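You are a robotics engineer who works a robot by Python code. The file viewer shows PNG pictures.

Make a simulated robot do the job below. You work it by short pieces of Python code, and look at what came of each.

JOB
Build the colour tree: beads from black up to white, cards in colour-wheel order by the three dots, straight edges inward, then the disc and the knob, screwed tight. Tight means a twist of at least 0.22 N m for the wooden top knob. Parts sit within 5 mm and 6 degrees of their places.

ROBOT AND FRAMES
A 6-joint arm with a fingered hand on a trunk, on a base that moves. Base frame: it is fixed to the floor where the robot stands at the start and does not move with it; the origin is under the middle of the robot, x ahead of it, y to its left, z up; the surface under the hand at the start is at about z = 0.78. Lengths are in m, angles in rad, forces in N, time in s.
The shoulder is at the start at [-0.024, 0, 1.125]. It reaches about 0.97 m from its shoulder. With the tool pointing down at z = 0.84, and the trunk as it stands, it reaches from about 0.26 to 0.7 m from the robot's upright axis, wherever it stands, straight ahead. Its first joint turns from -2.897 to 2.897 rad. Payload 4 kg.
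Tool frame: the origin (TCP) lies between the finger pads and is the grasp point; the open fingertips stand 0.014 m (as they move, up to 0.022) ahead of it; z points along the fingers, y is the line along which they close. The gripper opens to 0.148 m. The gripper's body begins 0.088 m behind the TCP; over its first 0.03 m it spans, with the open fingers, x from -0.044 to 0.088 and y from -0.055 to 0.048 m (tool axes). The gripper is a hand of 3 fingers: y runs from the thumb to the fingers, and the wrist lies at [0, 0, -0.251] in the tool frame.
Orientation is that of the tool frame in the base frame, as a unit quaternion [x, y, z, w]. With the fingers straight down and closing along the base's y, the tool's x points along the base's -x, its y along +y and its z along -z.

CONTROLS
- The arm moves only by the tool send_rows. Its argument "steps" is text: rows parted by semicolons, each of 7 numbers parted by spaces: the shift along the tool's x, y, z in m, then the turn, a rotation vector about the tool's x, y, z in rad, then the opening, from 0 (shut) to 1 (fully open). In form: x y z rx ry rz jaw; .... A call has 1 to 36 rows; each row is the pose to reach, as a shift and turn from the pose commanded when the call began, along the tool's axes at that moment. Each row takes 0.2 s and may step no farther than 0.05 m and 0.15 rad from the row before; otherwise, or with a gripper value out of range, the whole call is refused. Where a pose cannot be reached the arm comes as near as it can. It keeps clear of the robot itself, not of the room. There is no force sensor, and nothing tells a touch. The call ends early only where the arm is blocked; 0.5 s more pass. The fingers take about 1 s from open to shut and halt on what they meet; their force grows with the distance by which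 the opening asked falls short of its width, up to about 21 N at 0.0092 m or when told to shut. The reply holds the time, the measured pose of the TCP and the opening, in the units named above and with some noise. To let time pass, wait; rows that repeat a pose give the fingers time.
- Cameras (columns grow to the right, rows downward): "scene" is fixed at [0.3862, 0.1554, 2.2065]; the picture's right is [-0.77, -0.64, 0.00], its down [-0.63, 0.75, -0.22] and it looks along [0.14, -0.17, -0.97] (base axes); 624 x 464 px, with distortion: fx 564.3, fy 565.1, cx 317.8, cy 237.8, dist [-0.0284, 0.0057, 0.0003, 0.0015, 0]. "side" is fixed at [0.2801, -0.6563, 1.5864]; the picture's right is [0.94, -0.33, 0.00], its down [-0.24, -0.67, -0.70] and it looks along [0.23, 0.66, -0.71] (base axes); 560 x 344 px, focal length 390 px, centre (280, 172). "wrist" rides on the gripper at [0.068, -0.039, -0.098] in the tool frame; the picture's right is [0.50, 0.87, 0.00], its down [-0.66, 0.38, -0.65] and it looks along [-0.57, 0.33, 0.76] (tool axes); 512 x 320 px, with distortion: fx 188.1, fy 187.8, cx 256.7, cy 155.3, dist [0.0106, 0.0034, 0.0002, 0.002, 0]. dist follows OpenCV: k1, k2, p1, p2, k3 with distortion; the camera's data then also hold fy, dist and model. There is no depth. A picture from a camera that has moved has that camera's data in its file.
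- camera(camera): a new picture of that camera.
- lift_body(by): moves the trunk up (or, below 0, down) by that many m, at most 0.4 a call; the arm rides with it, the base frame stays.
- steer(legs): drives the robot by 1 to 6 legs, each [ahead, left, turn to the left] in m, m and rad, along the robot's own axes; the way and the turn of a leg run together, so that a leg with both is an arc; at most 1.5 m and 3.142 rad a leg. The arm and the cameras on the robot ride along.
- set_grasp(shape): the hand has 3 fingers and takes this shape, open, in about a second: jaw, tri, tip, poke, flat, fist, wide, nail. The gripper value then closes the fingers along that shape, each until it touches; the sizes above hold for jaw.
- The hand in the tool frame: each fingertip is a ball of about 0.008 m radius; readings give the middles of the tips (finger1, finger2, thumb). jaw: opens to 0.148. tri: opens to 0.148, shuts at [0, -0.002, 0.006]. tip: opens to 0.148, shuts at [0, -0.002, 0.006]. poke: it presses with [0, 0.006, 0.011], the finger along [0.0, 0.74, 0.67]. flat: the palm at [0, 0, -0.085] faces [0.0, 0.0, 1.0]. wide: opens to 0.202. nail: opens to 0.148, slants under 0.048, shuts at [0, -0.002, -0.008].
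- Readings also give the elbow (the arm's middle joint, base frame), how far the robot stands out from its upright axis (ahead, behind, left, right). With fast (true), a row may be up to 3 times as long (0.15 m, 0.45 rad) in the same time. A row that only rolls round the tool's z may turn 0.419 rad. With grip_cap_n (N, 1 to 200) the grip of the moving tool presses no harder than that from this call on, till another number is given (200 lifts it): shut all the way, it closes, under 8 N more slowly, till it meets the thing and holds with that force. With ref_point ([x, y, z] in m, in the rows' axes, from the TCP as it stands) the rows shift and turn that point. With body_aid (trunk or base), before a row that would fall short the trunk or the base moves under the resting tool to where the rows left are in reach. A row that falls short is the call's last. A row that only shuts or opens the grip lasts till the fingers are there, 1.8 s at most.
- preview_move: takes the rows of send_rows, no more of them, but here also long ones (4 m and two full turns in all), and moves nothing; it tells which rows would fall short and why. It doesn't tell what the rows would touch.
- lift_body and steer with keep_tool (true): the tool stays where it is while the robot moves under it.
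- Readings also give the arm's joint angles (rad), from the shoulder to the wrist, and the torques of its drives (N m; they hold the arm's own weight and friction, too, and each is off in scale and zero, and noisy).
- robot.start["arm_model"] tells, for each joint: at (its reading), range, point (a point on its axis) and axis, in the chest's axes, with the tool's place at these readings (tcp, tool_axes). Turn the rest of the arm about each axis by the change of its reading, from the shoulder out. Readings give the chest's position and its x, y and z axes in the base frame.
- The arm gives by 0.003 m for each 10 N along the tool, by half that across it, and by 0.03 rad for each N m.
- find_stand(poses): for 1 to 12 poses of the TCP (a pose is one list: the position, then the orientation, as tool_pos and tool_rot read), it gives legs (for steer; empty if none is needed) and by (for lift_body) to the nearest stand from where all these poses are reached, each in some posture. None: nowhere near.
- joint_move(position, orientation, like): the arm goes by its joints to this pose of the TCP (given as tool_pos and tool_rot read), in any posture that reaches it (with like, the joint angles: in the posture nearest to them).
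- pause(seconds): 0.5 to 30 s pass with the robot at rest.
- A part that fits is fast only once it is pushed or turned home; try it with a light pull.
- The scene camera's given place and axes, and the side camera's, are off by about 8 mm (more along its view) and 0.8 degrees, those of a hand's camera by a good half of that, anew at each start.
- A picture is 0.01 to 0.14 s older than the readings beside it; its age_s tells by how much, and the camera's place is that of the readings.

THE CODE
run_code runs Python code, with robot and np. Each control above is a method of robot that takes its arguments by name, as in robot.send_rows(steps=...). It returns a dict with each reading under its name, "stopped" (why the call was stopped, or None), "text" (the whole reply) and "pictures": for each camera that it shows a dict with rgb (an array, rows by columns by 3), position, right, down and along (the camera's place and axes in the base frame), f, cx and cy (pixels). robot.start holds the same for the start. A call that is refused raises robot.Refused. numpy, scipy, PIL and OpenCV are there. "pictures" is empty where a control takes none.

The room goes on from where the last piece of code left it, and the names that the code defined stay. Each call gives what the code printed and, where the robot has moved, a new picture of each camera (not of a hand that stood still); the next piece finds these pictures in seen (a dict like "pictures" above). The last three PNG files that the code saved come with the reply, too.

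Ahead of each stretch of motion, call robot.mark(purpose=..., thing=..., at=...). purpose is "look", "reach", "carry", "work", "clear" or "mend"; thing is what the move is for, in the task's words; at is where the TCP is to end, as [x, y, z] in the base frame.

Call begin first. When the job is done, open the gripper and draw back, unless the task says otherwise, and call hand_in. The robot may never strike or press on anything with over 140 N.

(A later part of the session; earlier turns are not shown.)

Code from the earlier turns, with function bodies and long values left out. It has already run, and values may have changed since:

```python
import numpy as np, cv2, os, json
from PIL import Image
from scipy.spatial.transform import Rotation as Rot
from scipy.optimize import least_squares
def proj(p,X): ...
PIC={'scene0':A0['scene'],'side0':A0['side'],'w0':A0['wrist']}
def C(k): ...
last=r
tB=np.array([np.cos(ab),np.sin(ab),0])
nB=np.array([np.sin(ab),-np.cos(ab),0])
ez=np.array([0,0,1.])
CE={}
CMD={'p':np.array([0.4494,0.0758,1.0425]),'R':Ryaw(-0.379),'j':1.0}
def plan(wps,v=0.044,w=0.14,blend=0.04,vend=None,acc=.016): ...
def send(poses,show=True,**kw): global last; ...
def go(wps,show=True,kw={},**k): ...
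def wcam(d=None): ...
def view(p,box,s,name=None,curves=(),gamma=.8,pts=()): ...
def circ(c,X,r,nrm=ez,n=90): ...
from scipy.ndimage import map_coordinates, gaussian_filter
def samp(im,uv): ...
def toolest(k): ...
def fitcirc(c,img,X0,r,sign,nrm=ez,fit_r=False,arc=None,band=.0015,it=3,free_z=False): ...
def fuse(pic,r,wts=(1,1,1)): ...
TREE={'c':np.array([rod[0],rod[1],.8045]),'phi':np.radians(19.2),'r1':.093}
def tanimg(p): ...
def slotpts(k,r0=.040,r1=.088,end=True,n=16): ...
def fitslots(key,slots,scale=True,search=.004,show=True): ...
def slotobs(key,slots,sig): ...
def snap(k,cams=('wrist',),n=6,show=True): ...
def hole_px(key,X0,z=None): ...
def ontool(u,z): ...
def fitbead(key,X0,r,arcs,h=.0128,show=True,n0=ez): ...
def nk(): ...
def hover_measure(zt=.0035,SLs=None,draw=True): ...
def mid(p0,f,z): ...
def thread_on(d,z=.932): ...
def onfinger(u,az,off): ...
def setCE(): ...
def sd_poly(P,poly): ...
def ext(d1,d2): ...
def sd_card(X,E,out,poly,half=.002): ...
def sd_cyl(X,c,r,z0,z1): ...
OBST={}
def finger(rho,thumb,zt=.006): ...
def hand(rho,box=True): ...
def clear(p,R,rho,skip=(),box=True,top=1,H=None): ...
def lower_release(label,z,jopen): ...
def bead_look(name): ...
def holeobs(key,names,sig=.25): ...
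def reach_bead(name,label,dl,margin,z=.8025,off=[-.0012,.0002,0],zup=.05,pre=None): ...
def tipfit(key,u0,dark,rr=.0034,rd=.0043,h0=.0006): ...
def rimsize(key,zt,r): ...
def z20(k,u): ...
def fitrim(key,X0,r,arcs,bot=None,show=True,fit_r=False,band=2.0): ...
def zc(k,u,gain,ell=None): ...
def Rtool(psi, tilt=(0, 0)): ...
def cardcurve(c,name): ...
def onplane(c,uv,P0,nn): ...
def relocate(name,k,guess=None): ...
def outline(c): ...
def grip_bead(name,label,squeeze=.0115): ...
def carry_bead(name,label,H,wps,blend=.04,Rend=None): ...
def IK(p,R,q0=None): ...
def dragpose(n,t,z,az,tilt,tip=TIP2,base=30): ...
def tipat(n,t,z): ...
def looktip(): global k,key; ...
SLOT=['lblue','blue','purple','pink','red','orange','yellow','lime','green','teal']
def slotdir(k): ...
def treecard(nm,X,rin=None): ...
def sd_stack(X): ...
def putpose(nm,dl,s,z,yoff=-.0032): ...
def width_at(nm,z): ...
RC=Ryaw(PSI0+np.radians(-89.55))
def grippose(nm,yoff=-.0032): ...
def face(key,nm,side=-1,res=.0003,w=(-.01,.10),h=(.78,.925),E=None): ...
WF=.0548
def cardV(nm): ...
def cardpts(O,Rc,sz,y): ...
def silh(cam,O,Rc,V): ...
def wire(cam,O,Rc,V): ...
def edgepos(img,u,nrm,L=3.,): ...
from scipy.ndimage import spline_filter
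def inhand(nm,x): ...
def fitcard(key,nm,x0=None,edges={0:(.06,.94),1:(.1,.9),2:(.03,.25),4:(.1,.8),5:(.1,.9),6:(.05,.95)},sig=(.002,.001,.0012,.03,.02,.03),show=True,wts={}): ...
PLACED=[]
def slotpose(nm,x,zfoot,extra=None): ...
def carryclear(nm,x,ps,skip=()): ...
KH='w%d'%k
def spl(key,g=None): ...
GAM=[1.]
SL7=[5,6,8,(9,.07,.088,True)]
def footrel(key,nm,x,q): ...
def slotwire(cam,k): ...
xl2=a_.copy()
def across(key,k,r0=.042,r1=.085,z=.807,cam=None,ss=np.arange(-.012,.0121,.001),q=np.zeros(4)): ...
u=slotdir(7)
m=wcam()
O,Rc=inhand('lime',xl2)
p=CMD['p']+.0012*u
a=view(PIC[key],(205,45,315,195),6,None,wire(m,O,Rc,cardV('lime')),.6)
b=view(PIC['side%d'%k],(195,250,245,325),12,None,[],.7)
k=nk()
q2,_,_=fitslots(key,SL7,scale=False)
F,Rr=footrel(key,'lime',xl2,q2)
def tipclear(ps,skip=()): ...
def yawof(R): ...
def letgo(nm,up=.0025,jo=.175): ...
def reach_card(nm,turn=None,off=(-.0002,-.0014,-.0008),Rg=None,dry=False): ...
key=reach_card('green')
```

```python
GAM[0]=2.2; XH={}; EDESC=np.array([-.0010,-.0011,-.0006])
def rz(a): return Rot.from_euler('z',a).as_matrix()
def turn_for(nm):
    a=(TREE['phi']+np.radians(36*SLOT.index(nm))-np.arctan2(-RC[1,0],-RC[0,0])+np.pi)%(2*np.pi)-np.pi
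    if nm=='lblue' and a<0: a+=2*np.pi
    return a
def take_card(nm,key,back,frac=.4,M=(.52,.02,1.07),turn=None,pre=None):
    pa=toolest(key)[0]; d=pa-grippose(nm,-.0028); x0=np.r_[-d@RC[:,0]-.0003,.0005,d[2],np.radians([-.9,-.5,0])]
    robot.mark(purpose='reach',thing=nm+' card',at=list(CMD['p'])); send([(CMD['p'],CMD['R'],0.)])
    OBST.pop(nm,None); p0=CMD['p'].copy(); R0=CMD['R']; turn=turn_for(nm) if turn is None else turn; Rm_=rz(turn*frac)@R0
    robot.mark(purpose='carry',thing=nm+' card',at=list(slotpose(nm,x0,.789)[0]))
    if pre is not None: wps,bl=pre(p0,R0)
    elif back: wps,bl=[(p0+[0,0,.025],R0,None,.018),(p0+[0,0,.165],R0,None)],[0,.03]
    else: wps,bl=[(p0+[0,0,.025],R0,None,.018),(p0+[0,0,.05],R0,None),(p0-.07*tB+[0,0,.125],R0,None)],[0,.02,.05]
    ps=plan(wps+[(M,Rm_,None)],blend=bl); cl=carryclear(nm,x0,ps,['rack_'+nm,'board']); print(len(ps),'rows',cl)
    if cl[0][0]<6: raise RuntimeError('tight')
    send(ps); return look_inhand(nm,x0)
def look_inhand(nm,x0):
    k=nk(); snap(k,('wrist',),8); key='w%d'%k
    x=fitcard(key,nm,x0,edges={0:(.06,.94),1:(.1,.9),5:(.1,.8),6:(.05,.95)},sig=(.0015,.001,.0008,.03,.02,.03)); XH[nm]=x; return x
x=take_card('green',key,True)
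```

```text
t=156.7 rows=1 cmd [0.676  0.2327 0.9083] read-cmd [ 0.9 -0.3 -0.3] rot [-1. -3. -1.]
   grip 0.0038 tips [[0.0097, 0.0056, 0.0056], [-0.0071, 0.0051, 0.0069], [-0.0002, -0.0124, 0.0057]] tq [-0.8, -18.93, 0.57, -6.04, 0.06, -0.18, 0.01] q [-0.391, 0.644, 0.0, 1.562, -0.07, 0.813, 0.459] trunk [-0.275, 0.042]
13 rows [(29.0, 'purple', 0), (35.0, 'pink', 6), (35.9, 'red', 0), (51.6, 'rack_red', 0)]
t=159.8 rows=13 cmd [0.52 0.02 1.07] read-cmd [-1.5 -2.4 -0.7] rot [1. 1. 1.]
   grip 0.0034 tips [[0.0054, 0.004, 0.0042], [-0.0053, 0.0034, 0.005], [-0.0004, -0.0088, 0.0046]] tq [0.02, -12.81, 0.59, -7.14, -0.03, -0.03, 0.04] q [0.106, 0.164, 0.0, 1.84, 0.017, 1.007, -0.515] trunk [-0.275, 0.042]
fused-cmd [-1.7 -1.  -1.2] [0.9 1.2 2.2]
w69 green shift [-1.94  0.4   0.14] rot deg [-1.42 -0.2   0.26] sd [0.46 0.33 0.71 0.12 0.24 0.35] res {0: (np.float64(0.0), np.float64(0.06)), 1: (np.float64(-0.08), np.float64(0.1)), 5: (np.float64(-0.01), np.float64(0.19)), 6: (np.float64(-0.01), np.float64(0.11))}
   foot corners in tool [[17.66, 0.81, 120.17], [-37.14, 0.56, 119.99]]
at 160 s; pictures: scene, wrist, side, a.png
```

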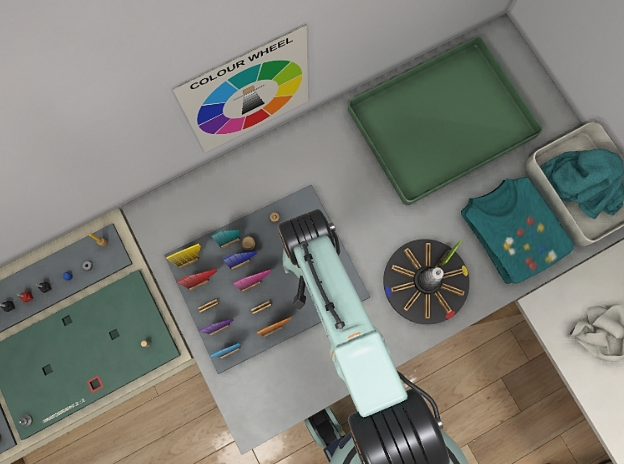

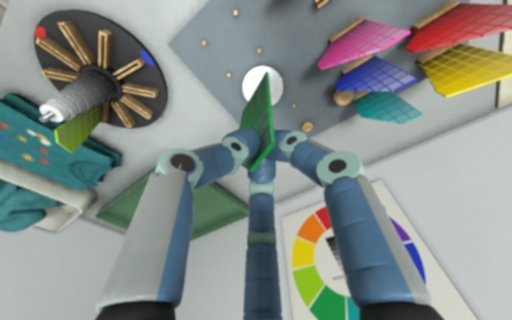

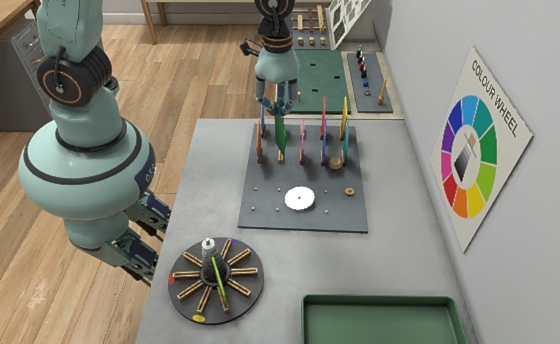

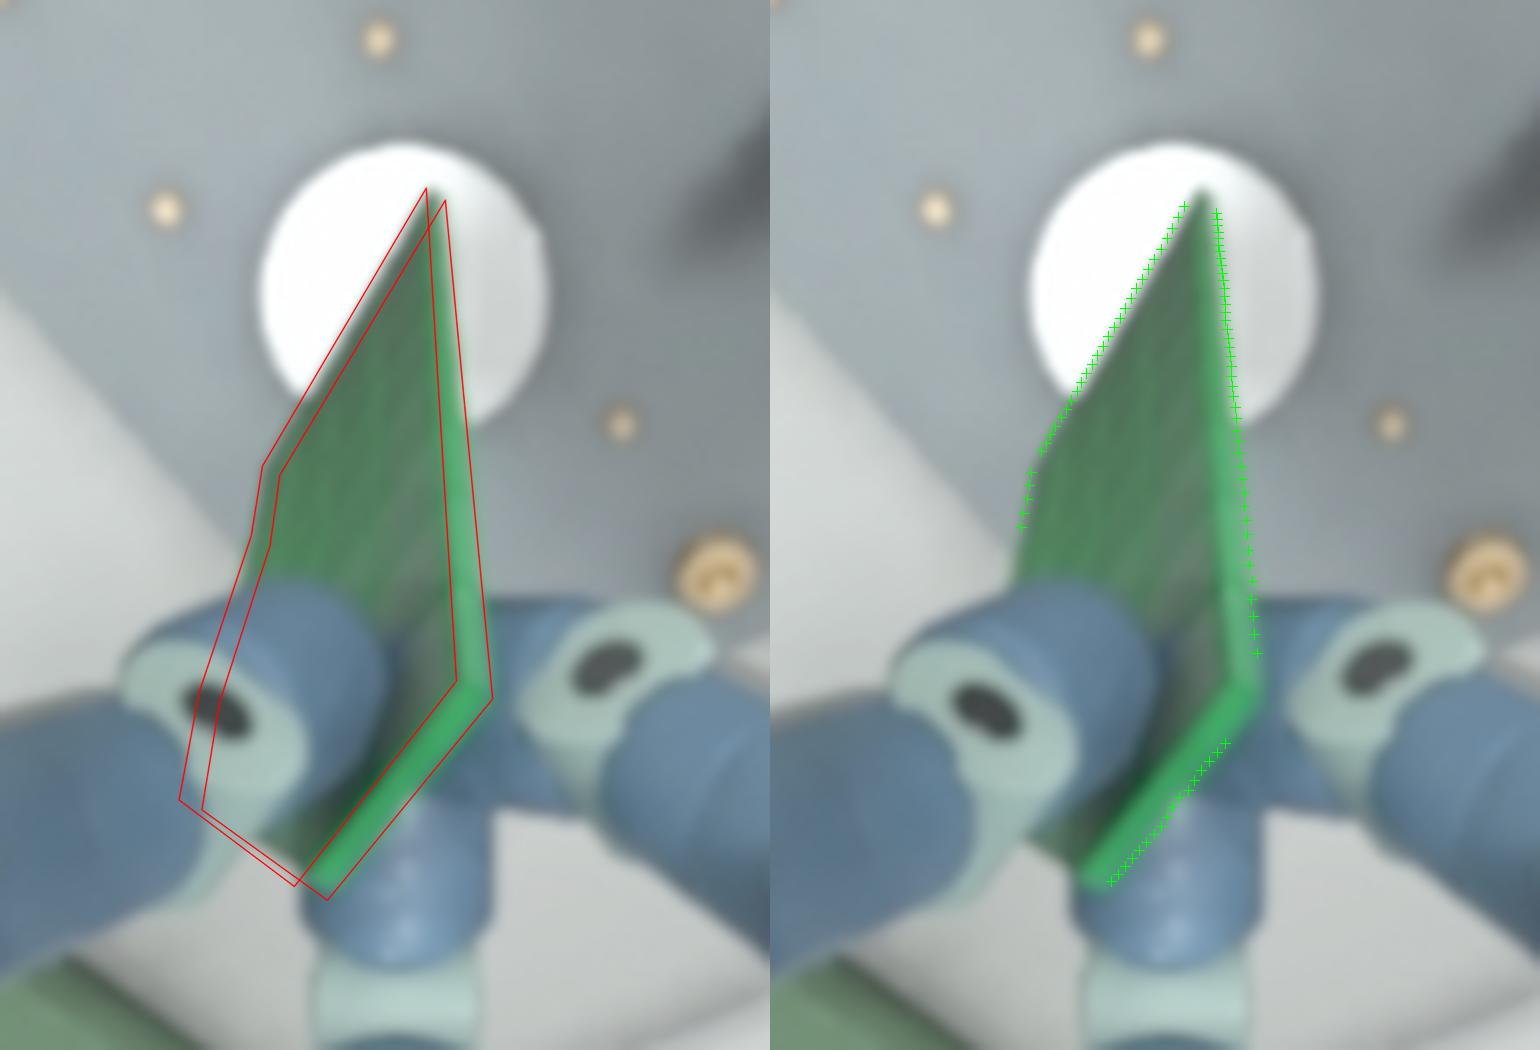

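```python
RIN=.0342
def to_hover(nm,zf=.8125,mids=(),extra=None,dry=False):
    x=XH[nm]; ph,Rh=slotpose(nm,x,zf,extra); ph=ph-EDESC; p0=CMD['p']; d=p0[:2]-ph[:2]; d/=np.linalg.norm(d)
    wps=list(mids)+[(np.r_[ph[:2],1.085],Rh,None),(ph+[0,0,.02],Rh,None),(ph,Rh,None,.013)]
    ps=plan(wps,blend=[.04]*len(mids)+[.035,0]); cl=carryclear(nm,x,ps); print(len(ps),'rows',cl)
    if dry: return ps
    if cl[0][0]<2: raise RuntimeError('tight')
    robot.mark(purpose='carry',thing=nm+' card',at=list(slotpose(nm,x,.789,extra)[0])); send(ps)
    return look_foot(nm)
def look_foot(nm,SLs=None):
    x=XH[nm]; ks=SLOT.index(nm); k=nk(); snap(k,('wrist','side'),8); key='w%d'%k
    if SLs is None:
        SLs=[s for s,i in(((ks+1)%10,1),(((ks+2)%10,.07,.088,True),2)) if SLOT[(ks+i)%10] not in PLACED]
    F0,Rr=footrel(key,nm,x,np.zeros(4)); print('foot by readings',(F0*1e3).round(2).tolist(),np.degrees(Rot.from_matrix(Rr).as_rotvec()).round(2)); F=F0
    if SLs:
        q=fitxy(key,SLs); F,Rr=footrel(key,nm,x,q); print('foot by slots   ',(F*1e3).round(2).tolist())
    else: q=np.zeros(4)
    m=wcam(); O,Rc=inhand(nm,x); c=C(key); c['position']=c['position']-np.r_[q[:2],0]; p,R=toolest(key)
    a=view(PIC[key],(205,45,315,195),6,None,wire(m,O,Rc,cardV(nm))+slotwire(c,ks)+slotwire(c,ks+1),.6); b=view(PIC[key],(205,45,315,195),6,None,[],.55)
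    cs_=C('side%d'%k); uu=proj(cs_,TREE['c']+.06*slotdir(ks))[0]; s_=view(PIC['side%d'%k],(uu[0]-22,uu[1]-60,uu[0]+23,uu[1]+30),10,None,[],.7)
    Image.fromarray(np.hstack([a,b,s_[:900]])).save('a.png'); return F0,F,key
def fitxy(key,slots,search=.003):
    c=C(key); g=tanimg(PIC[key]); g=g-gaussian_filter(g,3.4); gs=spline_filter(g,3,mode='nearest')
    P=np.vstack([slotpts(*s) if isinstance(s,tuple) else slotpts(s) for s in slots]); a=TREE['phi']+np.radians(.17); P=P@np.array([[np.cos(a),np.sin(a)],[-np.sin(a),np.cos(a)]])
    def sc_(d):
        uv=proj(c,np.c_[TREE['c'][:2]+d+P,np.full(len(P),TREE['c'][2])]); return -map_coordinates(gs,[uv[:,1],uv[:,0]],order=3,prefilter=False,mode='nearest').mean()
    from scipy.optimize import minimize
    best=min((np.array([x,y]) for x in np.arange(-search,search+1e-6,.001) for y in np.arange(-search,search+1e-6,.001)),key=sc_)
    r=minimize(lambda u:sc_(best+u*.001),np.zeros(2),method='Powell',options=dict(xtol=1e-3,ftol=1e-6)); d=best+r.x*.001
    print('   tree offset',(d*1e3).round(2),'score %.1f'%-r.fun); return np.r_[d,np.radians(.17),0]
for kk in(KH,'w65'): fitxy(kk,[8,(9,.07,.088,True)])
F0,F,key=to_hover('green')
```

```text
tree offset [-0.85  0.02] score 50.1
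   tree offset [-0.31  0.34] score 42.7
14 rows [(4.4, 'stack', 13), (16.1, 'tree_lime', 13), (109.8, 'orange', 0), (121.7, 'pink', 0)]
t=163.0 rows=14 cmd [ 0.3304 -0.2151  0.9332] read-cmd [-0.1 -1.9 -0.5] rot [-0. -2. -0.]
   grip 0.0034 tips [[0.0054, 0.004, 0.0042], [-0.0053, 0.0034, 0.005], [-0.0004, -0.0088, 0.0046]] tq [1.75, -17.29, 0.68, -5.48, -0.03, -0.2, 0.02] q [0.74, 0.483, 0.0, 1.834, 0.101, 0.726, -1.845] trunk [-0.275, 0.042]
fused-cmd [-0.5 -1.   0. ] [ 0.1 -3.  -1. ]
foot by readings [[34.62, 0.77, 6.09], [89.42, 0.72, 6.19]] [ 0.14 -0.1  -0.06]
   tree offset [-0.4  0.4] score 40.6
foot by slots    [[35.18, 0.75, 6.09], [89.98, 0.53, 6.19]]
at 163 s; pictures: scene, wrist, side, a.png
```

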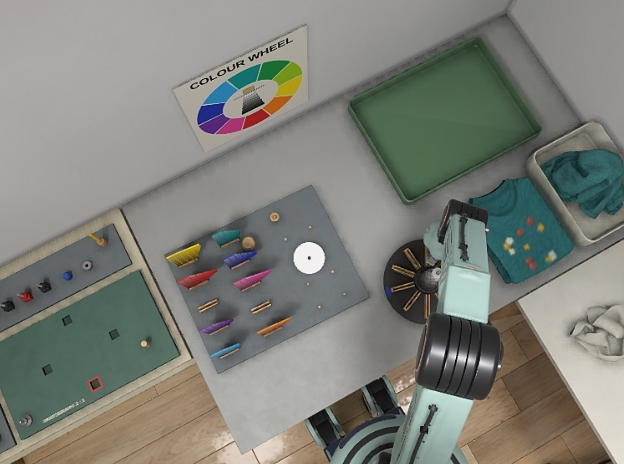

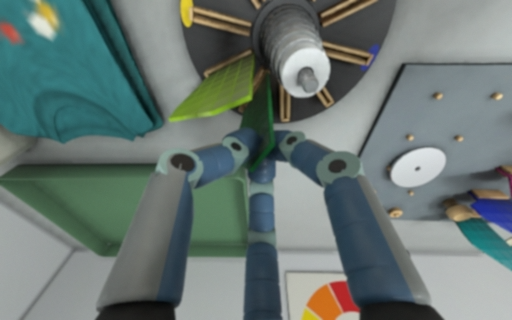

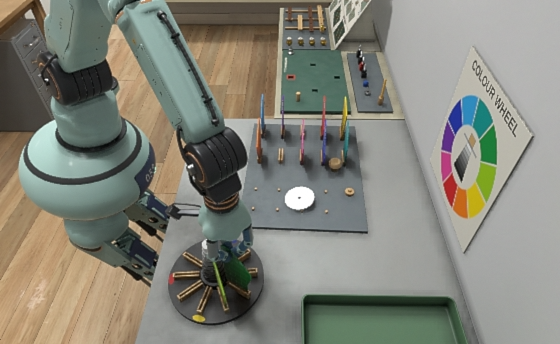

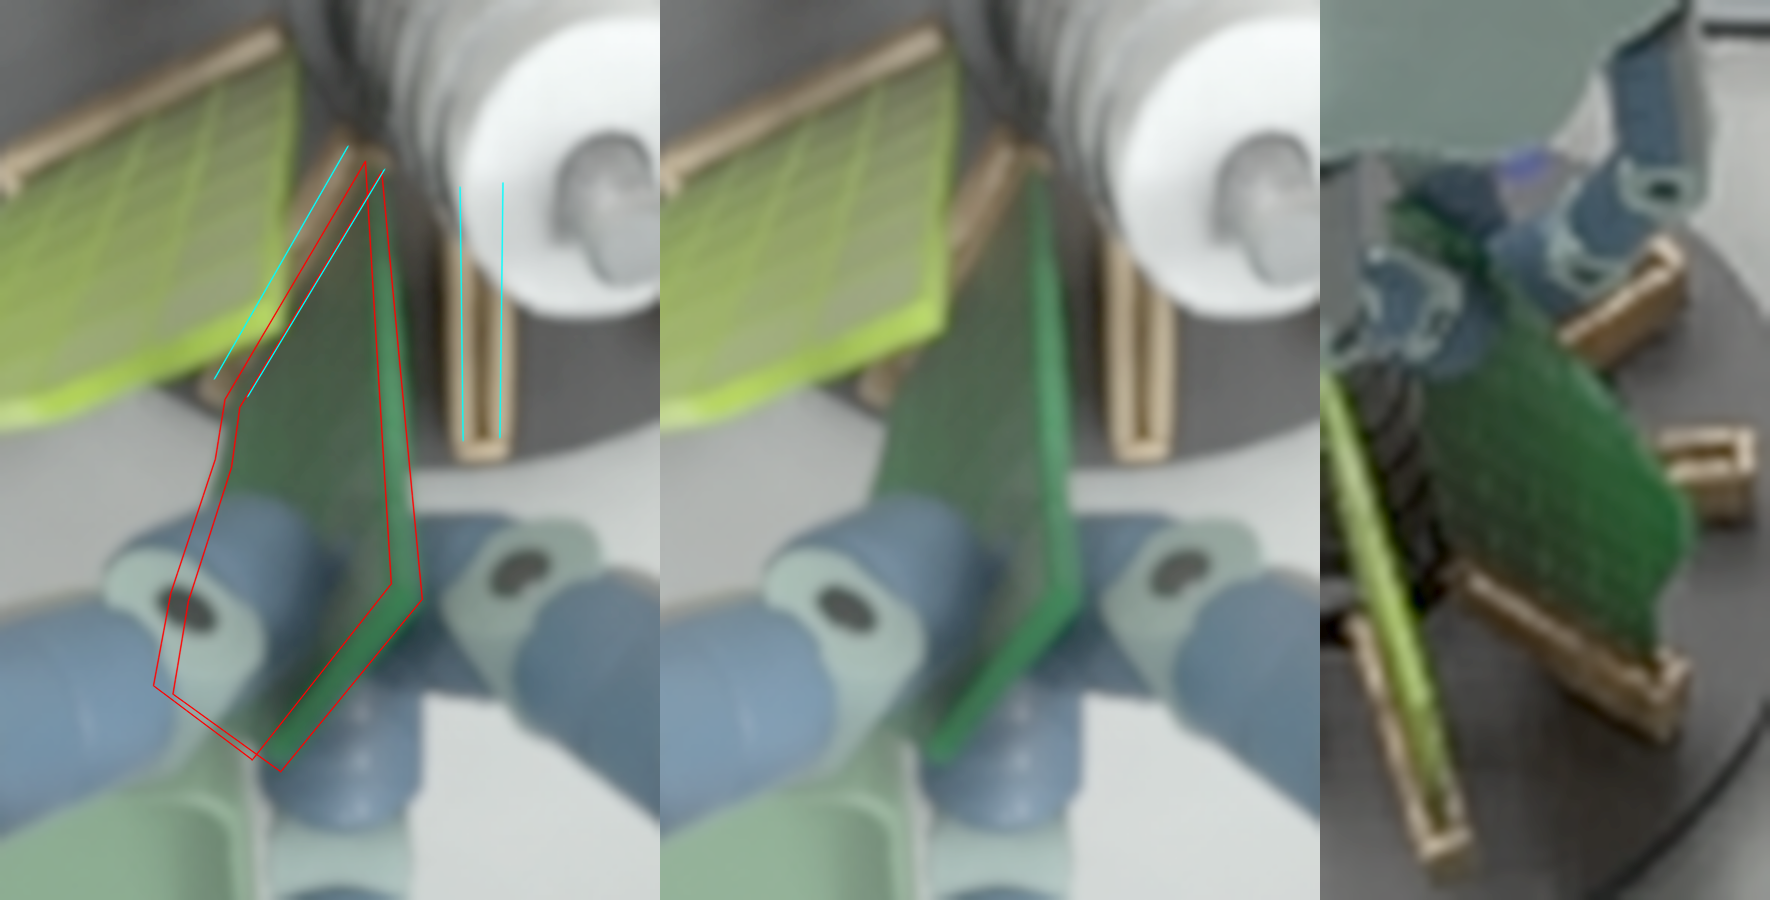

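```python
def moved_in_hand(nm,k0,k1):
    m=wcam(); O,Rc=inhand(nm,XH[nm]); V=cardV(nm); ys=silh(m,O,Rc,V); out=[]
    for i,(f0,f1) in {5:(.1,.7),6:(.1,.5)}.items():
        a,b=V[i],V[(i+1)%7]; e=[]
        for f in np.linspace(f0,f1,10):
            sz=a+(b-a)*f; u,u2=proj(m,cardpts(O,Rc,[sz,sz+(b-a)*.01],ys[i])); t=(u2-u)/np.linalg.norm(u2-u); nr=np.array([t[1],-t[0]])
            e.append(edgepos(spl(k1),u,nr,2.5)[0]-edgepos(spl(k0),u,nr,2.5)[0])
        out.append(round(float(np.median(e)),2))
    return out
def insert(nm,key0,F,du,dv,floor=-.0178):
    u=slotdir(SLOT.index(nm)); v=np.cross(ez,u); p=CMD['p']+du*u+dv*v; h=F[:,2].mean(); T0=np.array(last['joint torques'])
    go([(p+[0,0,-.002],None,None,.006),(p+[0,0,-h-.0045],None,None,.006)],blend=.001)
    k=nk(); snap(k,('wrist',)); key='w%d'%k; F1,_=footrel(key,nm,XH[nm],np.zeros(4)); mv=moved_in_hand(nm,key0,key); dT=np.array(last['joint torques'])-T0
    print('mouth: foot',(F1*1e3).round(2).tolist(),'moved px',mv,'dT',dT.round(2))
    m=wcam(); O,Rc=inhand(nm,XH[nm])
    if F1[:,2].mean()>-.003 or max(np.abs(mv))>.8 or dT[1]>2.2:
        a=view(PIC[key],(205,45,315,195),6,None,wire(m,O,Rc,cardV(nm)),.6); b=view(PIC[key],(205,45,315,195),6,None,[],.55); Image.fromarray(np.hstack([a,b])).save('a.png'); print('RESISTS'); return False
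    go([(CMD['p']+[0,0,floor-.0018-F1[:,2].mean()],None,None,.007)])
    k=nk(); snap(k,('wrist','side')); key='w%d'%k; F2,_=footrel(key,nm,XH[nm],np.zeros(4)); mv=moved_in_hand(nm,key0,key); dT=np.array(last['joint torques'])-T0
    print('floor: foot',(F2*1e3).round(2).tolist(),'moved px',mv,'dT',dT.round(2))
    a=view(PIC[key],(205,45,315,195),6,None,wire(m,O,Rc,cardV(nm)),.6); cs_=C('side%d'%k); uu=proj(cs_,TREE['c']+.06*u)[0]; s_=view(PIC['side%d'%k],(uu[0]-22,uu[1]-60,uu[0]+23,uu[1]+30),10,None,[],.7)
    Image.fromarray(np.hstack([a,s_[:900]])).save('a.png')
    return F2[:,2].mean()<floor+.0015 and max(np.abs(mv))<1.
print(insert('green',key,F,-.0006,-.0006))
```

```text
t=163.9 rows=2 cmd [ 0.3296 -0.2149  0.9225] read-cmd [-1.5 -0.1 -0.5] rot [-0. -2. -0.]
   grip 0.0034 tips [[0.0054, 0.004, 0.0042], [-0.0053, 0.0034, 0.005], [-0.0004, -0.0088, 0.0046]] tq [1.63, -16.74, 0.6, -5.43, -0.02, -0.21, 0.04] q [0.742, 0.499, 0.0, 1.843, 0.103, 0.7, -1.85] trunk [-0.275, 0.042]
fused-cmd [-2.  -0.4 -0.2] [-0.3 -2.2 -0.9]
mouth: foot [[32.62, -0.77, -4.78], [87.42, -0.82, -4.69]] moved px [0.0, 0.1] dT [-0.12  0.55 -0.08  0.05  0.01 -0.01  0.02]
t=165.0 rows=3 cmd [ 0.3296 -0.2149  0.9077] read-cmd [-0.4 -0.1  1.6] rot [-3. -3. -0.]
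   grip 0.0034 tips [[0.0054, 0.004, 0.0042], [-0.0053, 0.0034, 0.005], [-0.0004, -0.0088, 0.0046]] tq [1.96, -16.69, 0.67, -4.85, -0.01, -0.14, -0.02] q [0.738, 0.525, 0.0, 1.848, 0.108, 0.668, -1.852] trunk [-0.275, 0.042]
fused-cmd [-1.4 -0.1  1.5] [-1.9 -2.7 -1.1]
floor: foot [[32.98, -0.15, -17.97], [87.78, -0.21, -17.8]] moved px [-0.1, 0.1] dT [ 0.21  0.6  -0.01  0.63  0.02  0.06 -0.04]
True
at 165 s; pictures: scene, wrist, side, a.png
```

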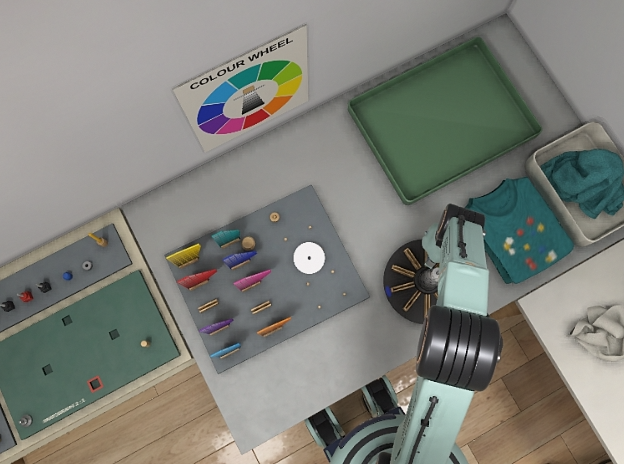

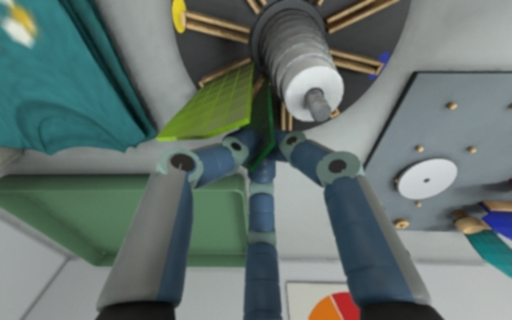

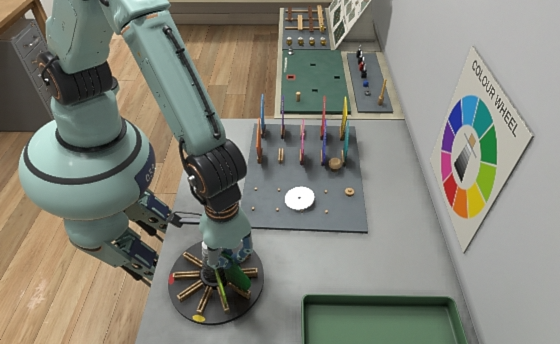

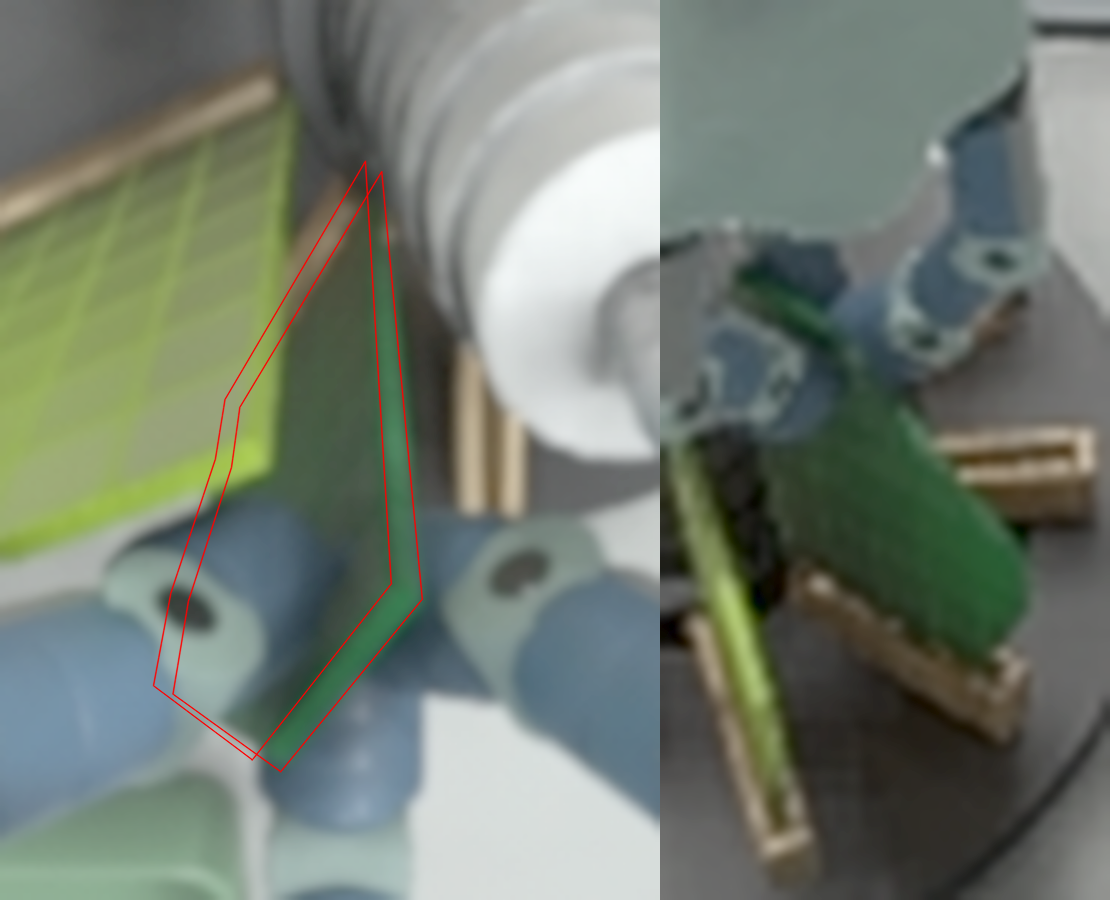

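```python
def worldcard(nm,y):  # y: dr,dv,dz,lean(about out),pitch,yaw
    u=slotdir(SLOT.index(nm)); B=np.c_[u,np.cross(ez,u),ez]; Rc=B@Rot.from_rotvec(y[3:6]).as_matrix()
    G=np.r_[TREE['c'][:2],.798]+(.0342+WF/2)*u+B@y[:3]; return G-Rc@np.array([WF/2,0,.009]),Rc
def fitplaced(views,nm,y0=None,sig=(.001,.0004,.0007,.06,.004,.01),draw=None):
    V=cardV(nm); sig=np.array(sig); best=None
    for l0 in ((-.045,0,.045) if y0 is None else [y0[3]]):
        y=np.zeros(6); y[3]=l0
        for it in range(4):
            O,Rc=worldcard(nm,y); S=[]; tot=0
            for key,edges in views.items():
                m=C(key); img=spl(key); ys=silh(m,O,Rc,V)
                for i,(f0,f1) in edges.items():
                    a,b=V[i],V[(i+1)%7]; ua,ub=proj(m,cardpts(O,Rc,[a,b],ys[i])); n=max(2,int(np.linalg.norm(ub-ua)*(f1-f0)/2))
                    for f in np.linspace(f0,f1,n):
                        sz=a+(b-a)*f; u,u2=proj(m,cardpts(O,Rc,[sz,sz+(b-a)*.01],ys[i])); t=(u2-u)/np.linalg.norm(u2-u); nr=np.array([t[1],-t[0]])
                        e,g=edgepos(img,u,nr,2.5 if it<2 else 1.5); tot+=min(g,25)*np.exp(-e*e/.5)
                        if g>3: S.append((m,sz,ys[i],u+e*nr,nr,min(1,g/15)))
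            def res(y):
                O,Rc=worldcard(nm,y); return np.array([(proj(m,cardpts(O,Rc,sz,yy))[0]-U)@N*w for m,sz,yy,U,N,w in S])
            y=least_squares(lambda y:np.r_[res(y)/.8,y/sig],y,loss='soft_l1',x_scale=sig).x
        if best is None or tot>best[0]: best=(tot,y)
    y=best[1]; print(nm,'shift',(y[:3]*1e3).round(1),'lean,pitch,yaw',np.degrees(y[3:]).round(1)); return y
yl=fitplaced({key:{5:(.1,.9),6:(.05,.8),4:(.1,.9)}},'lime')
O,Rc=worldcard('lime',yl); view(PIC[key],(160,35,315,165),7,'a.png',wire(C(key),O,Rc,cardV('lime')),.6);
```

```text
lime shift [ 0.  -0.1 -0.2] lean,pitch,yaw [ 0.  -0.3  0.1]
at 165 s; pictures: a.png
```

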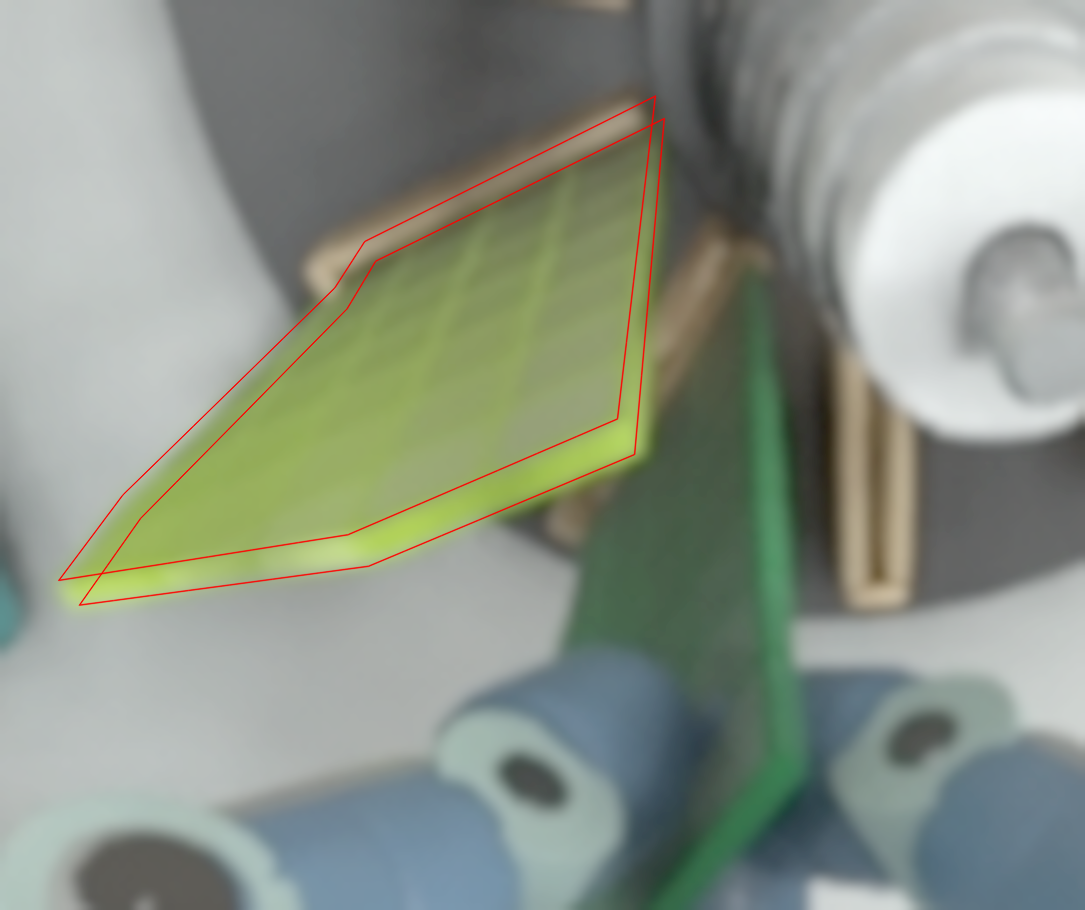

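```python
EDESC=np.array([-.0012,-.0007,-.0005])
letgo('green',up=0,jo=.15); key=reach_card('teal',off=(.0002,-.0005,-.0007))
```

```text
17 rows; clearance [(3.6, 'teal', 14), (17.3, 'blue', 14), (22.6, 'yellow', 14), (37.4, 'tree_green', 0)]
t=170.1 rows=17 cmd [0.7453 0.0788 0.9082] read-cmd [-0.2  0.1 -0.2] rot [-2.  3.  0.]
   grip 0.0326 tips [[0.0209, 0.0123, 0.006], [-0.0216, 0.0129, 0.0061], [-0.0002, -0.0262, 0.0063]] tq [-0.14, -22.95, 0.72, -6.67, 0.07, -0.17, -0.02] q [-0.148, 0.855, 0.0, 1.112, -0.026, 1.045, 0.183] trunk [-0.275, 0.042]
fused-cmd [-0.8 -0.  -0.8] [-1.9  2.4  0.9]
hand - planned [-1.1  0.  -0.1]
at 170 s; pictures: scene, wrist, side, a.png
```

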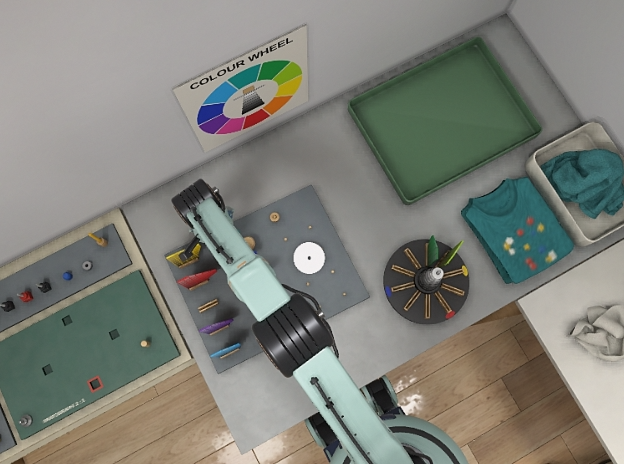

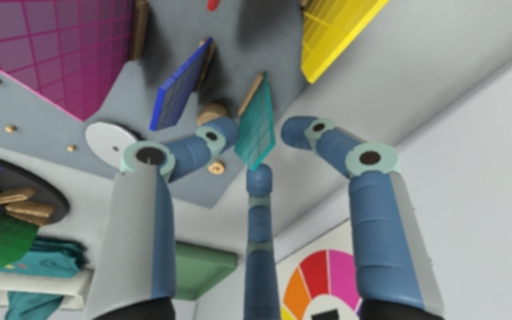

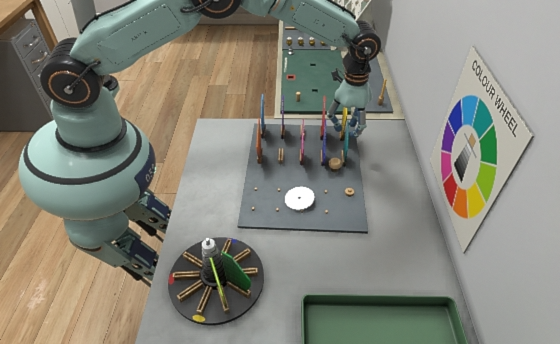

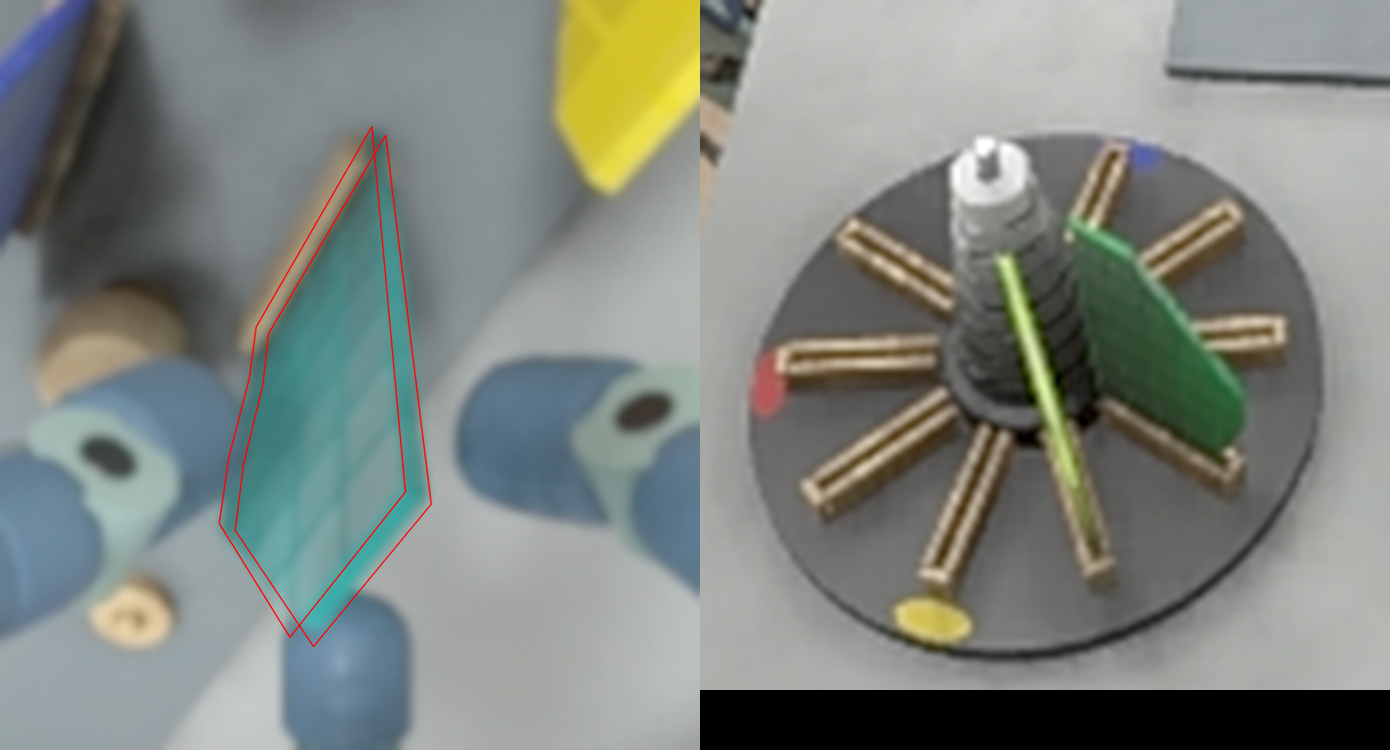

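```python
x=take_card('teal',key,False,frac=.4,M=(.55,-.03,1.07))
```

```text
t=171.6 rows=1 cmd [0.7453 0.0788 0.9082] read-cmd [-0.1 -0.   0. ] rot [-2.  3.  2.]
   grip 0.0026 tips [[0.0075, 0.004, 0.0058], [-0.007, 0.0033, 0.0063], [-0.0001, -0.0113, 0.0059]] tq [-0.26, -22.4, 0.65, -6.93, 0.09, -0.14, 0.0] q [-0.148, 0.855, 0.0, 1.114, -0.026, 1.044, 0.183] trunk [-0.275, 0.042]
11 rows [(10.5, 'knob', 0), (29.2, 'blue', 0), (31.9, 'yellow', 0), (56.5, 'rack_blue', 0)]
t=174.2 rows=11 cmd [ 0.55 -0.03  1.07] read-cmd [ 0.8 -0.5  1.2] rot [ 4. -1. -1.]
   grip 0.0008 tips [[0.0047, 0.0039, 0.0049], [-0.0063, 0.0042, 0.0052], [-0.0007, -0.0089, 0.0059]] tq [0.02, -14.97, 0.65, -7.32, -0.05, -0.05, 0.05] q [0.169, 0.288, 0.0, 1.644, 0.03, 1.08, -0.831] trunk [-0.275, 0.042]
fused-cmd [ 0.  -0.8  1.3] [ 4.5 -0.7 -0.9]
w74 teal shift [-0.11  0.23 -0.08] rot deg [-1.27 -0.77  1.14] sd [0.46 0.34 0.71 0.13 0.25 0.37] res {0: (np.float64(0.01), np.float64(0.17)), 1: (np.float64(-0.19), np.float64(0.14)), 5: (np.float64(-0.03), np.float64(0.26)), 6: (np.float64(-0.01), np.float64(0.19))}
   foot corners in tool [[16.33, 0.6, 120.11], [-38.45, -0.5, 119.39]]
at 174 s; pictures: scene, wrist, side, a.png
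```

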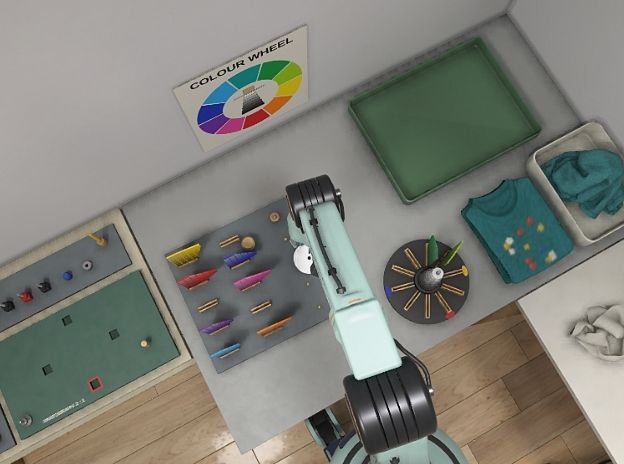

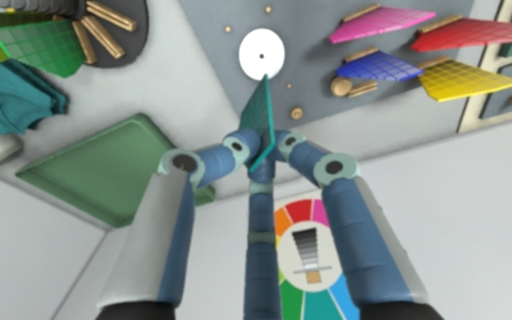

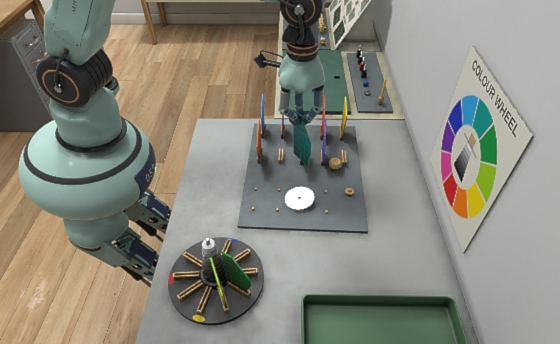

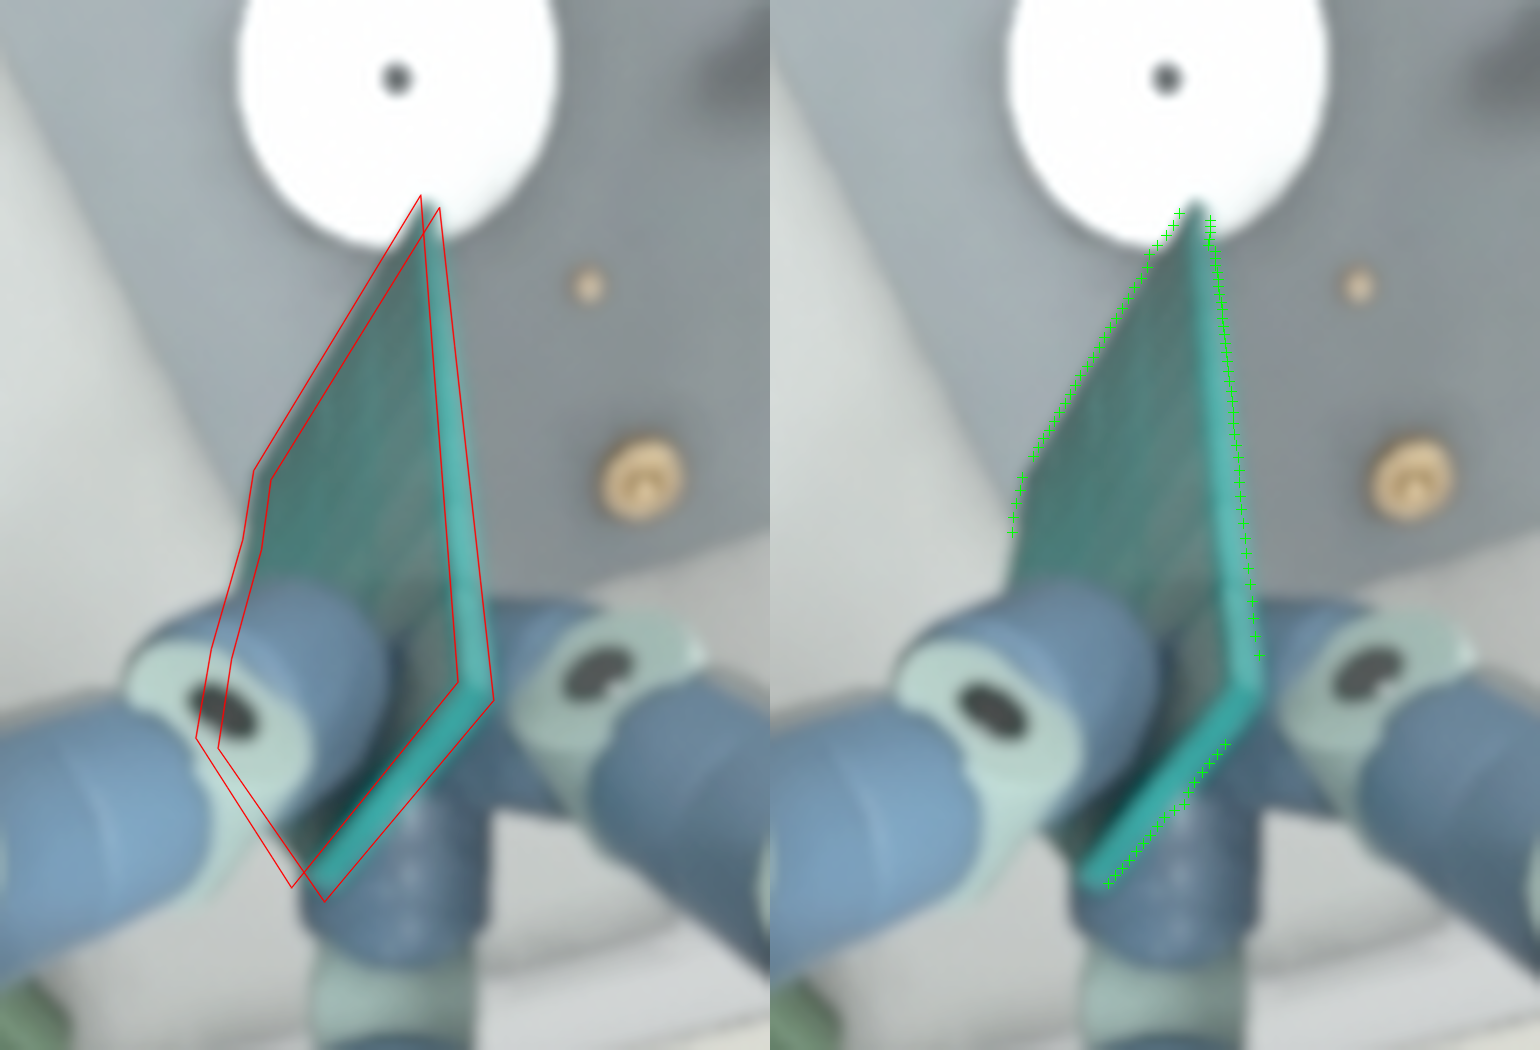

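```python
XH['teal'][5]=np.radians(.85)
F0,F,key=to_hover('teal')
```

```text
14 rows [(4.6, 'stack', 13), (16.4, 'tree_green', 13), (38.6, 'tree_lime', 9), (130.6, 'pink', 0)]
t=177.4 rows=14 cmd [ 0.3478 -0.1879  0.9329] read-cmd [-1.6  1.5 -0.3] rot [-0. -2. -0.]
   grip 0.0007 tips [[0.0036, 0.0041, 0.0053], [-0.0063, 0.0042, 0.0052], [-0.0007, -0.0089, 0.0059]] tq [1.7, -16.56, 0.68, -5.46, 0.03, -0.23, 0.0] q [0.677, 0.442, 0.0, 1.908, 0.093, 0.684, -2.419] trunk [-0.275, 0.042]
fused-cmd [-0.7  1.7 -1. ] [ 0.4 -1.2  0. ]
foot by readings [[34.09, 2.52, 5.01], [88.89, 2.52, 5.07]] [ 0.04 -0.06  0.  ]
   tree offset [-0.49  0.06] score 40.2
foot by slots    [[34.58, 2.49, 5.01], [89.38, 2.33, 5.07]]
at 177 s; pictures: scene, wrist, side, a.png
```

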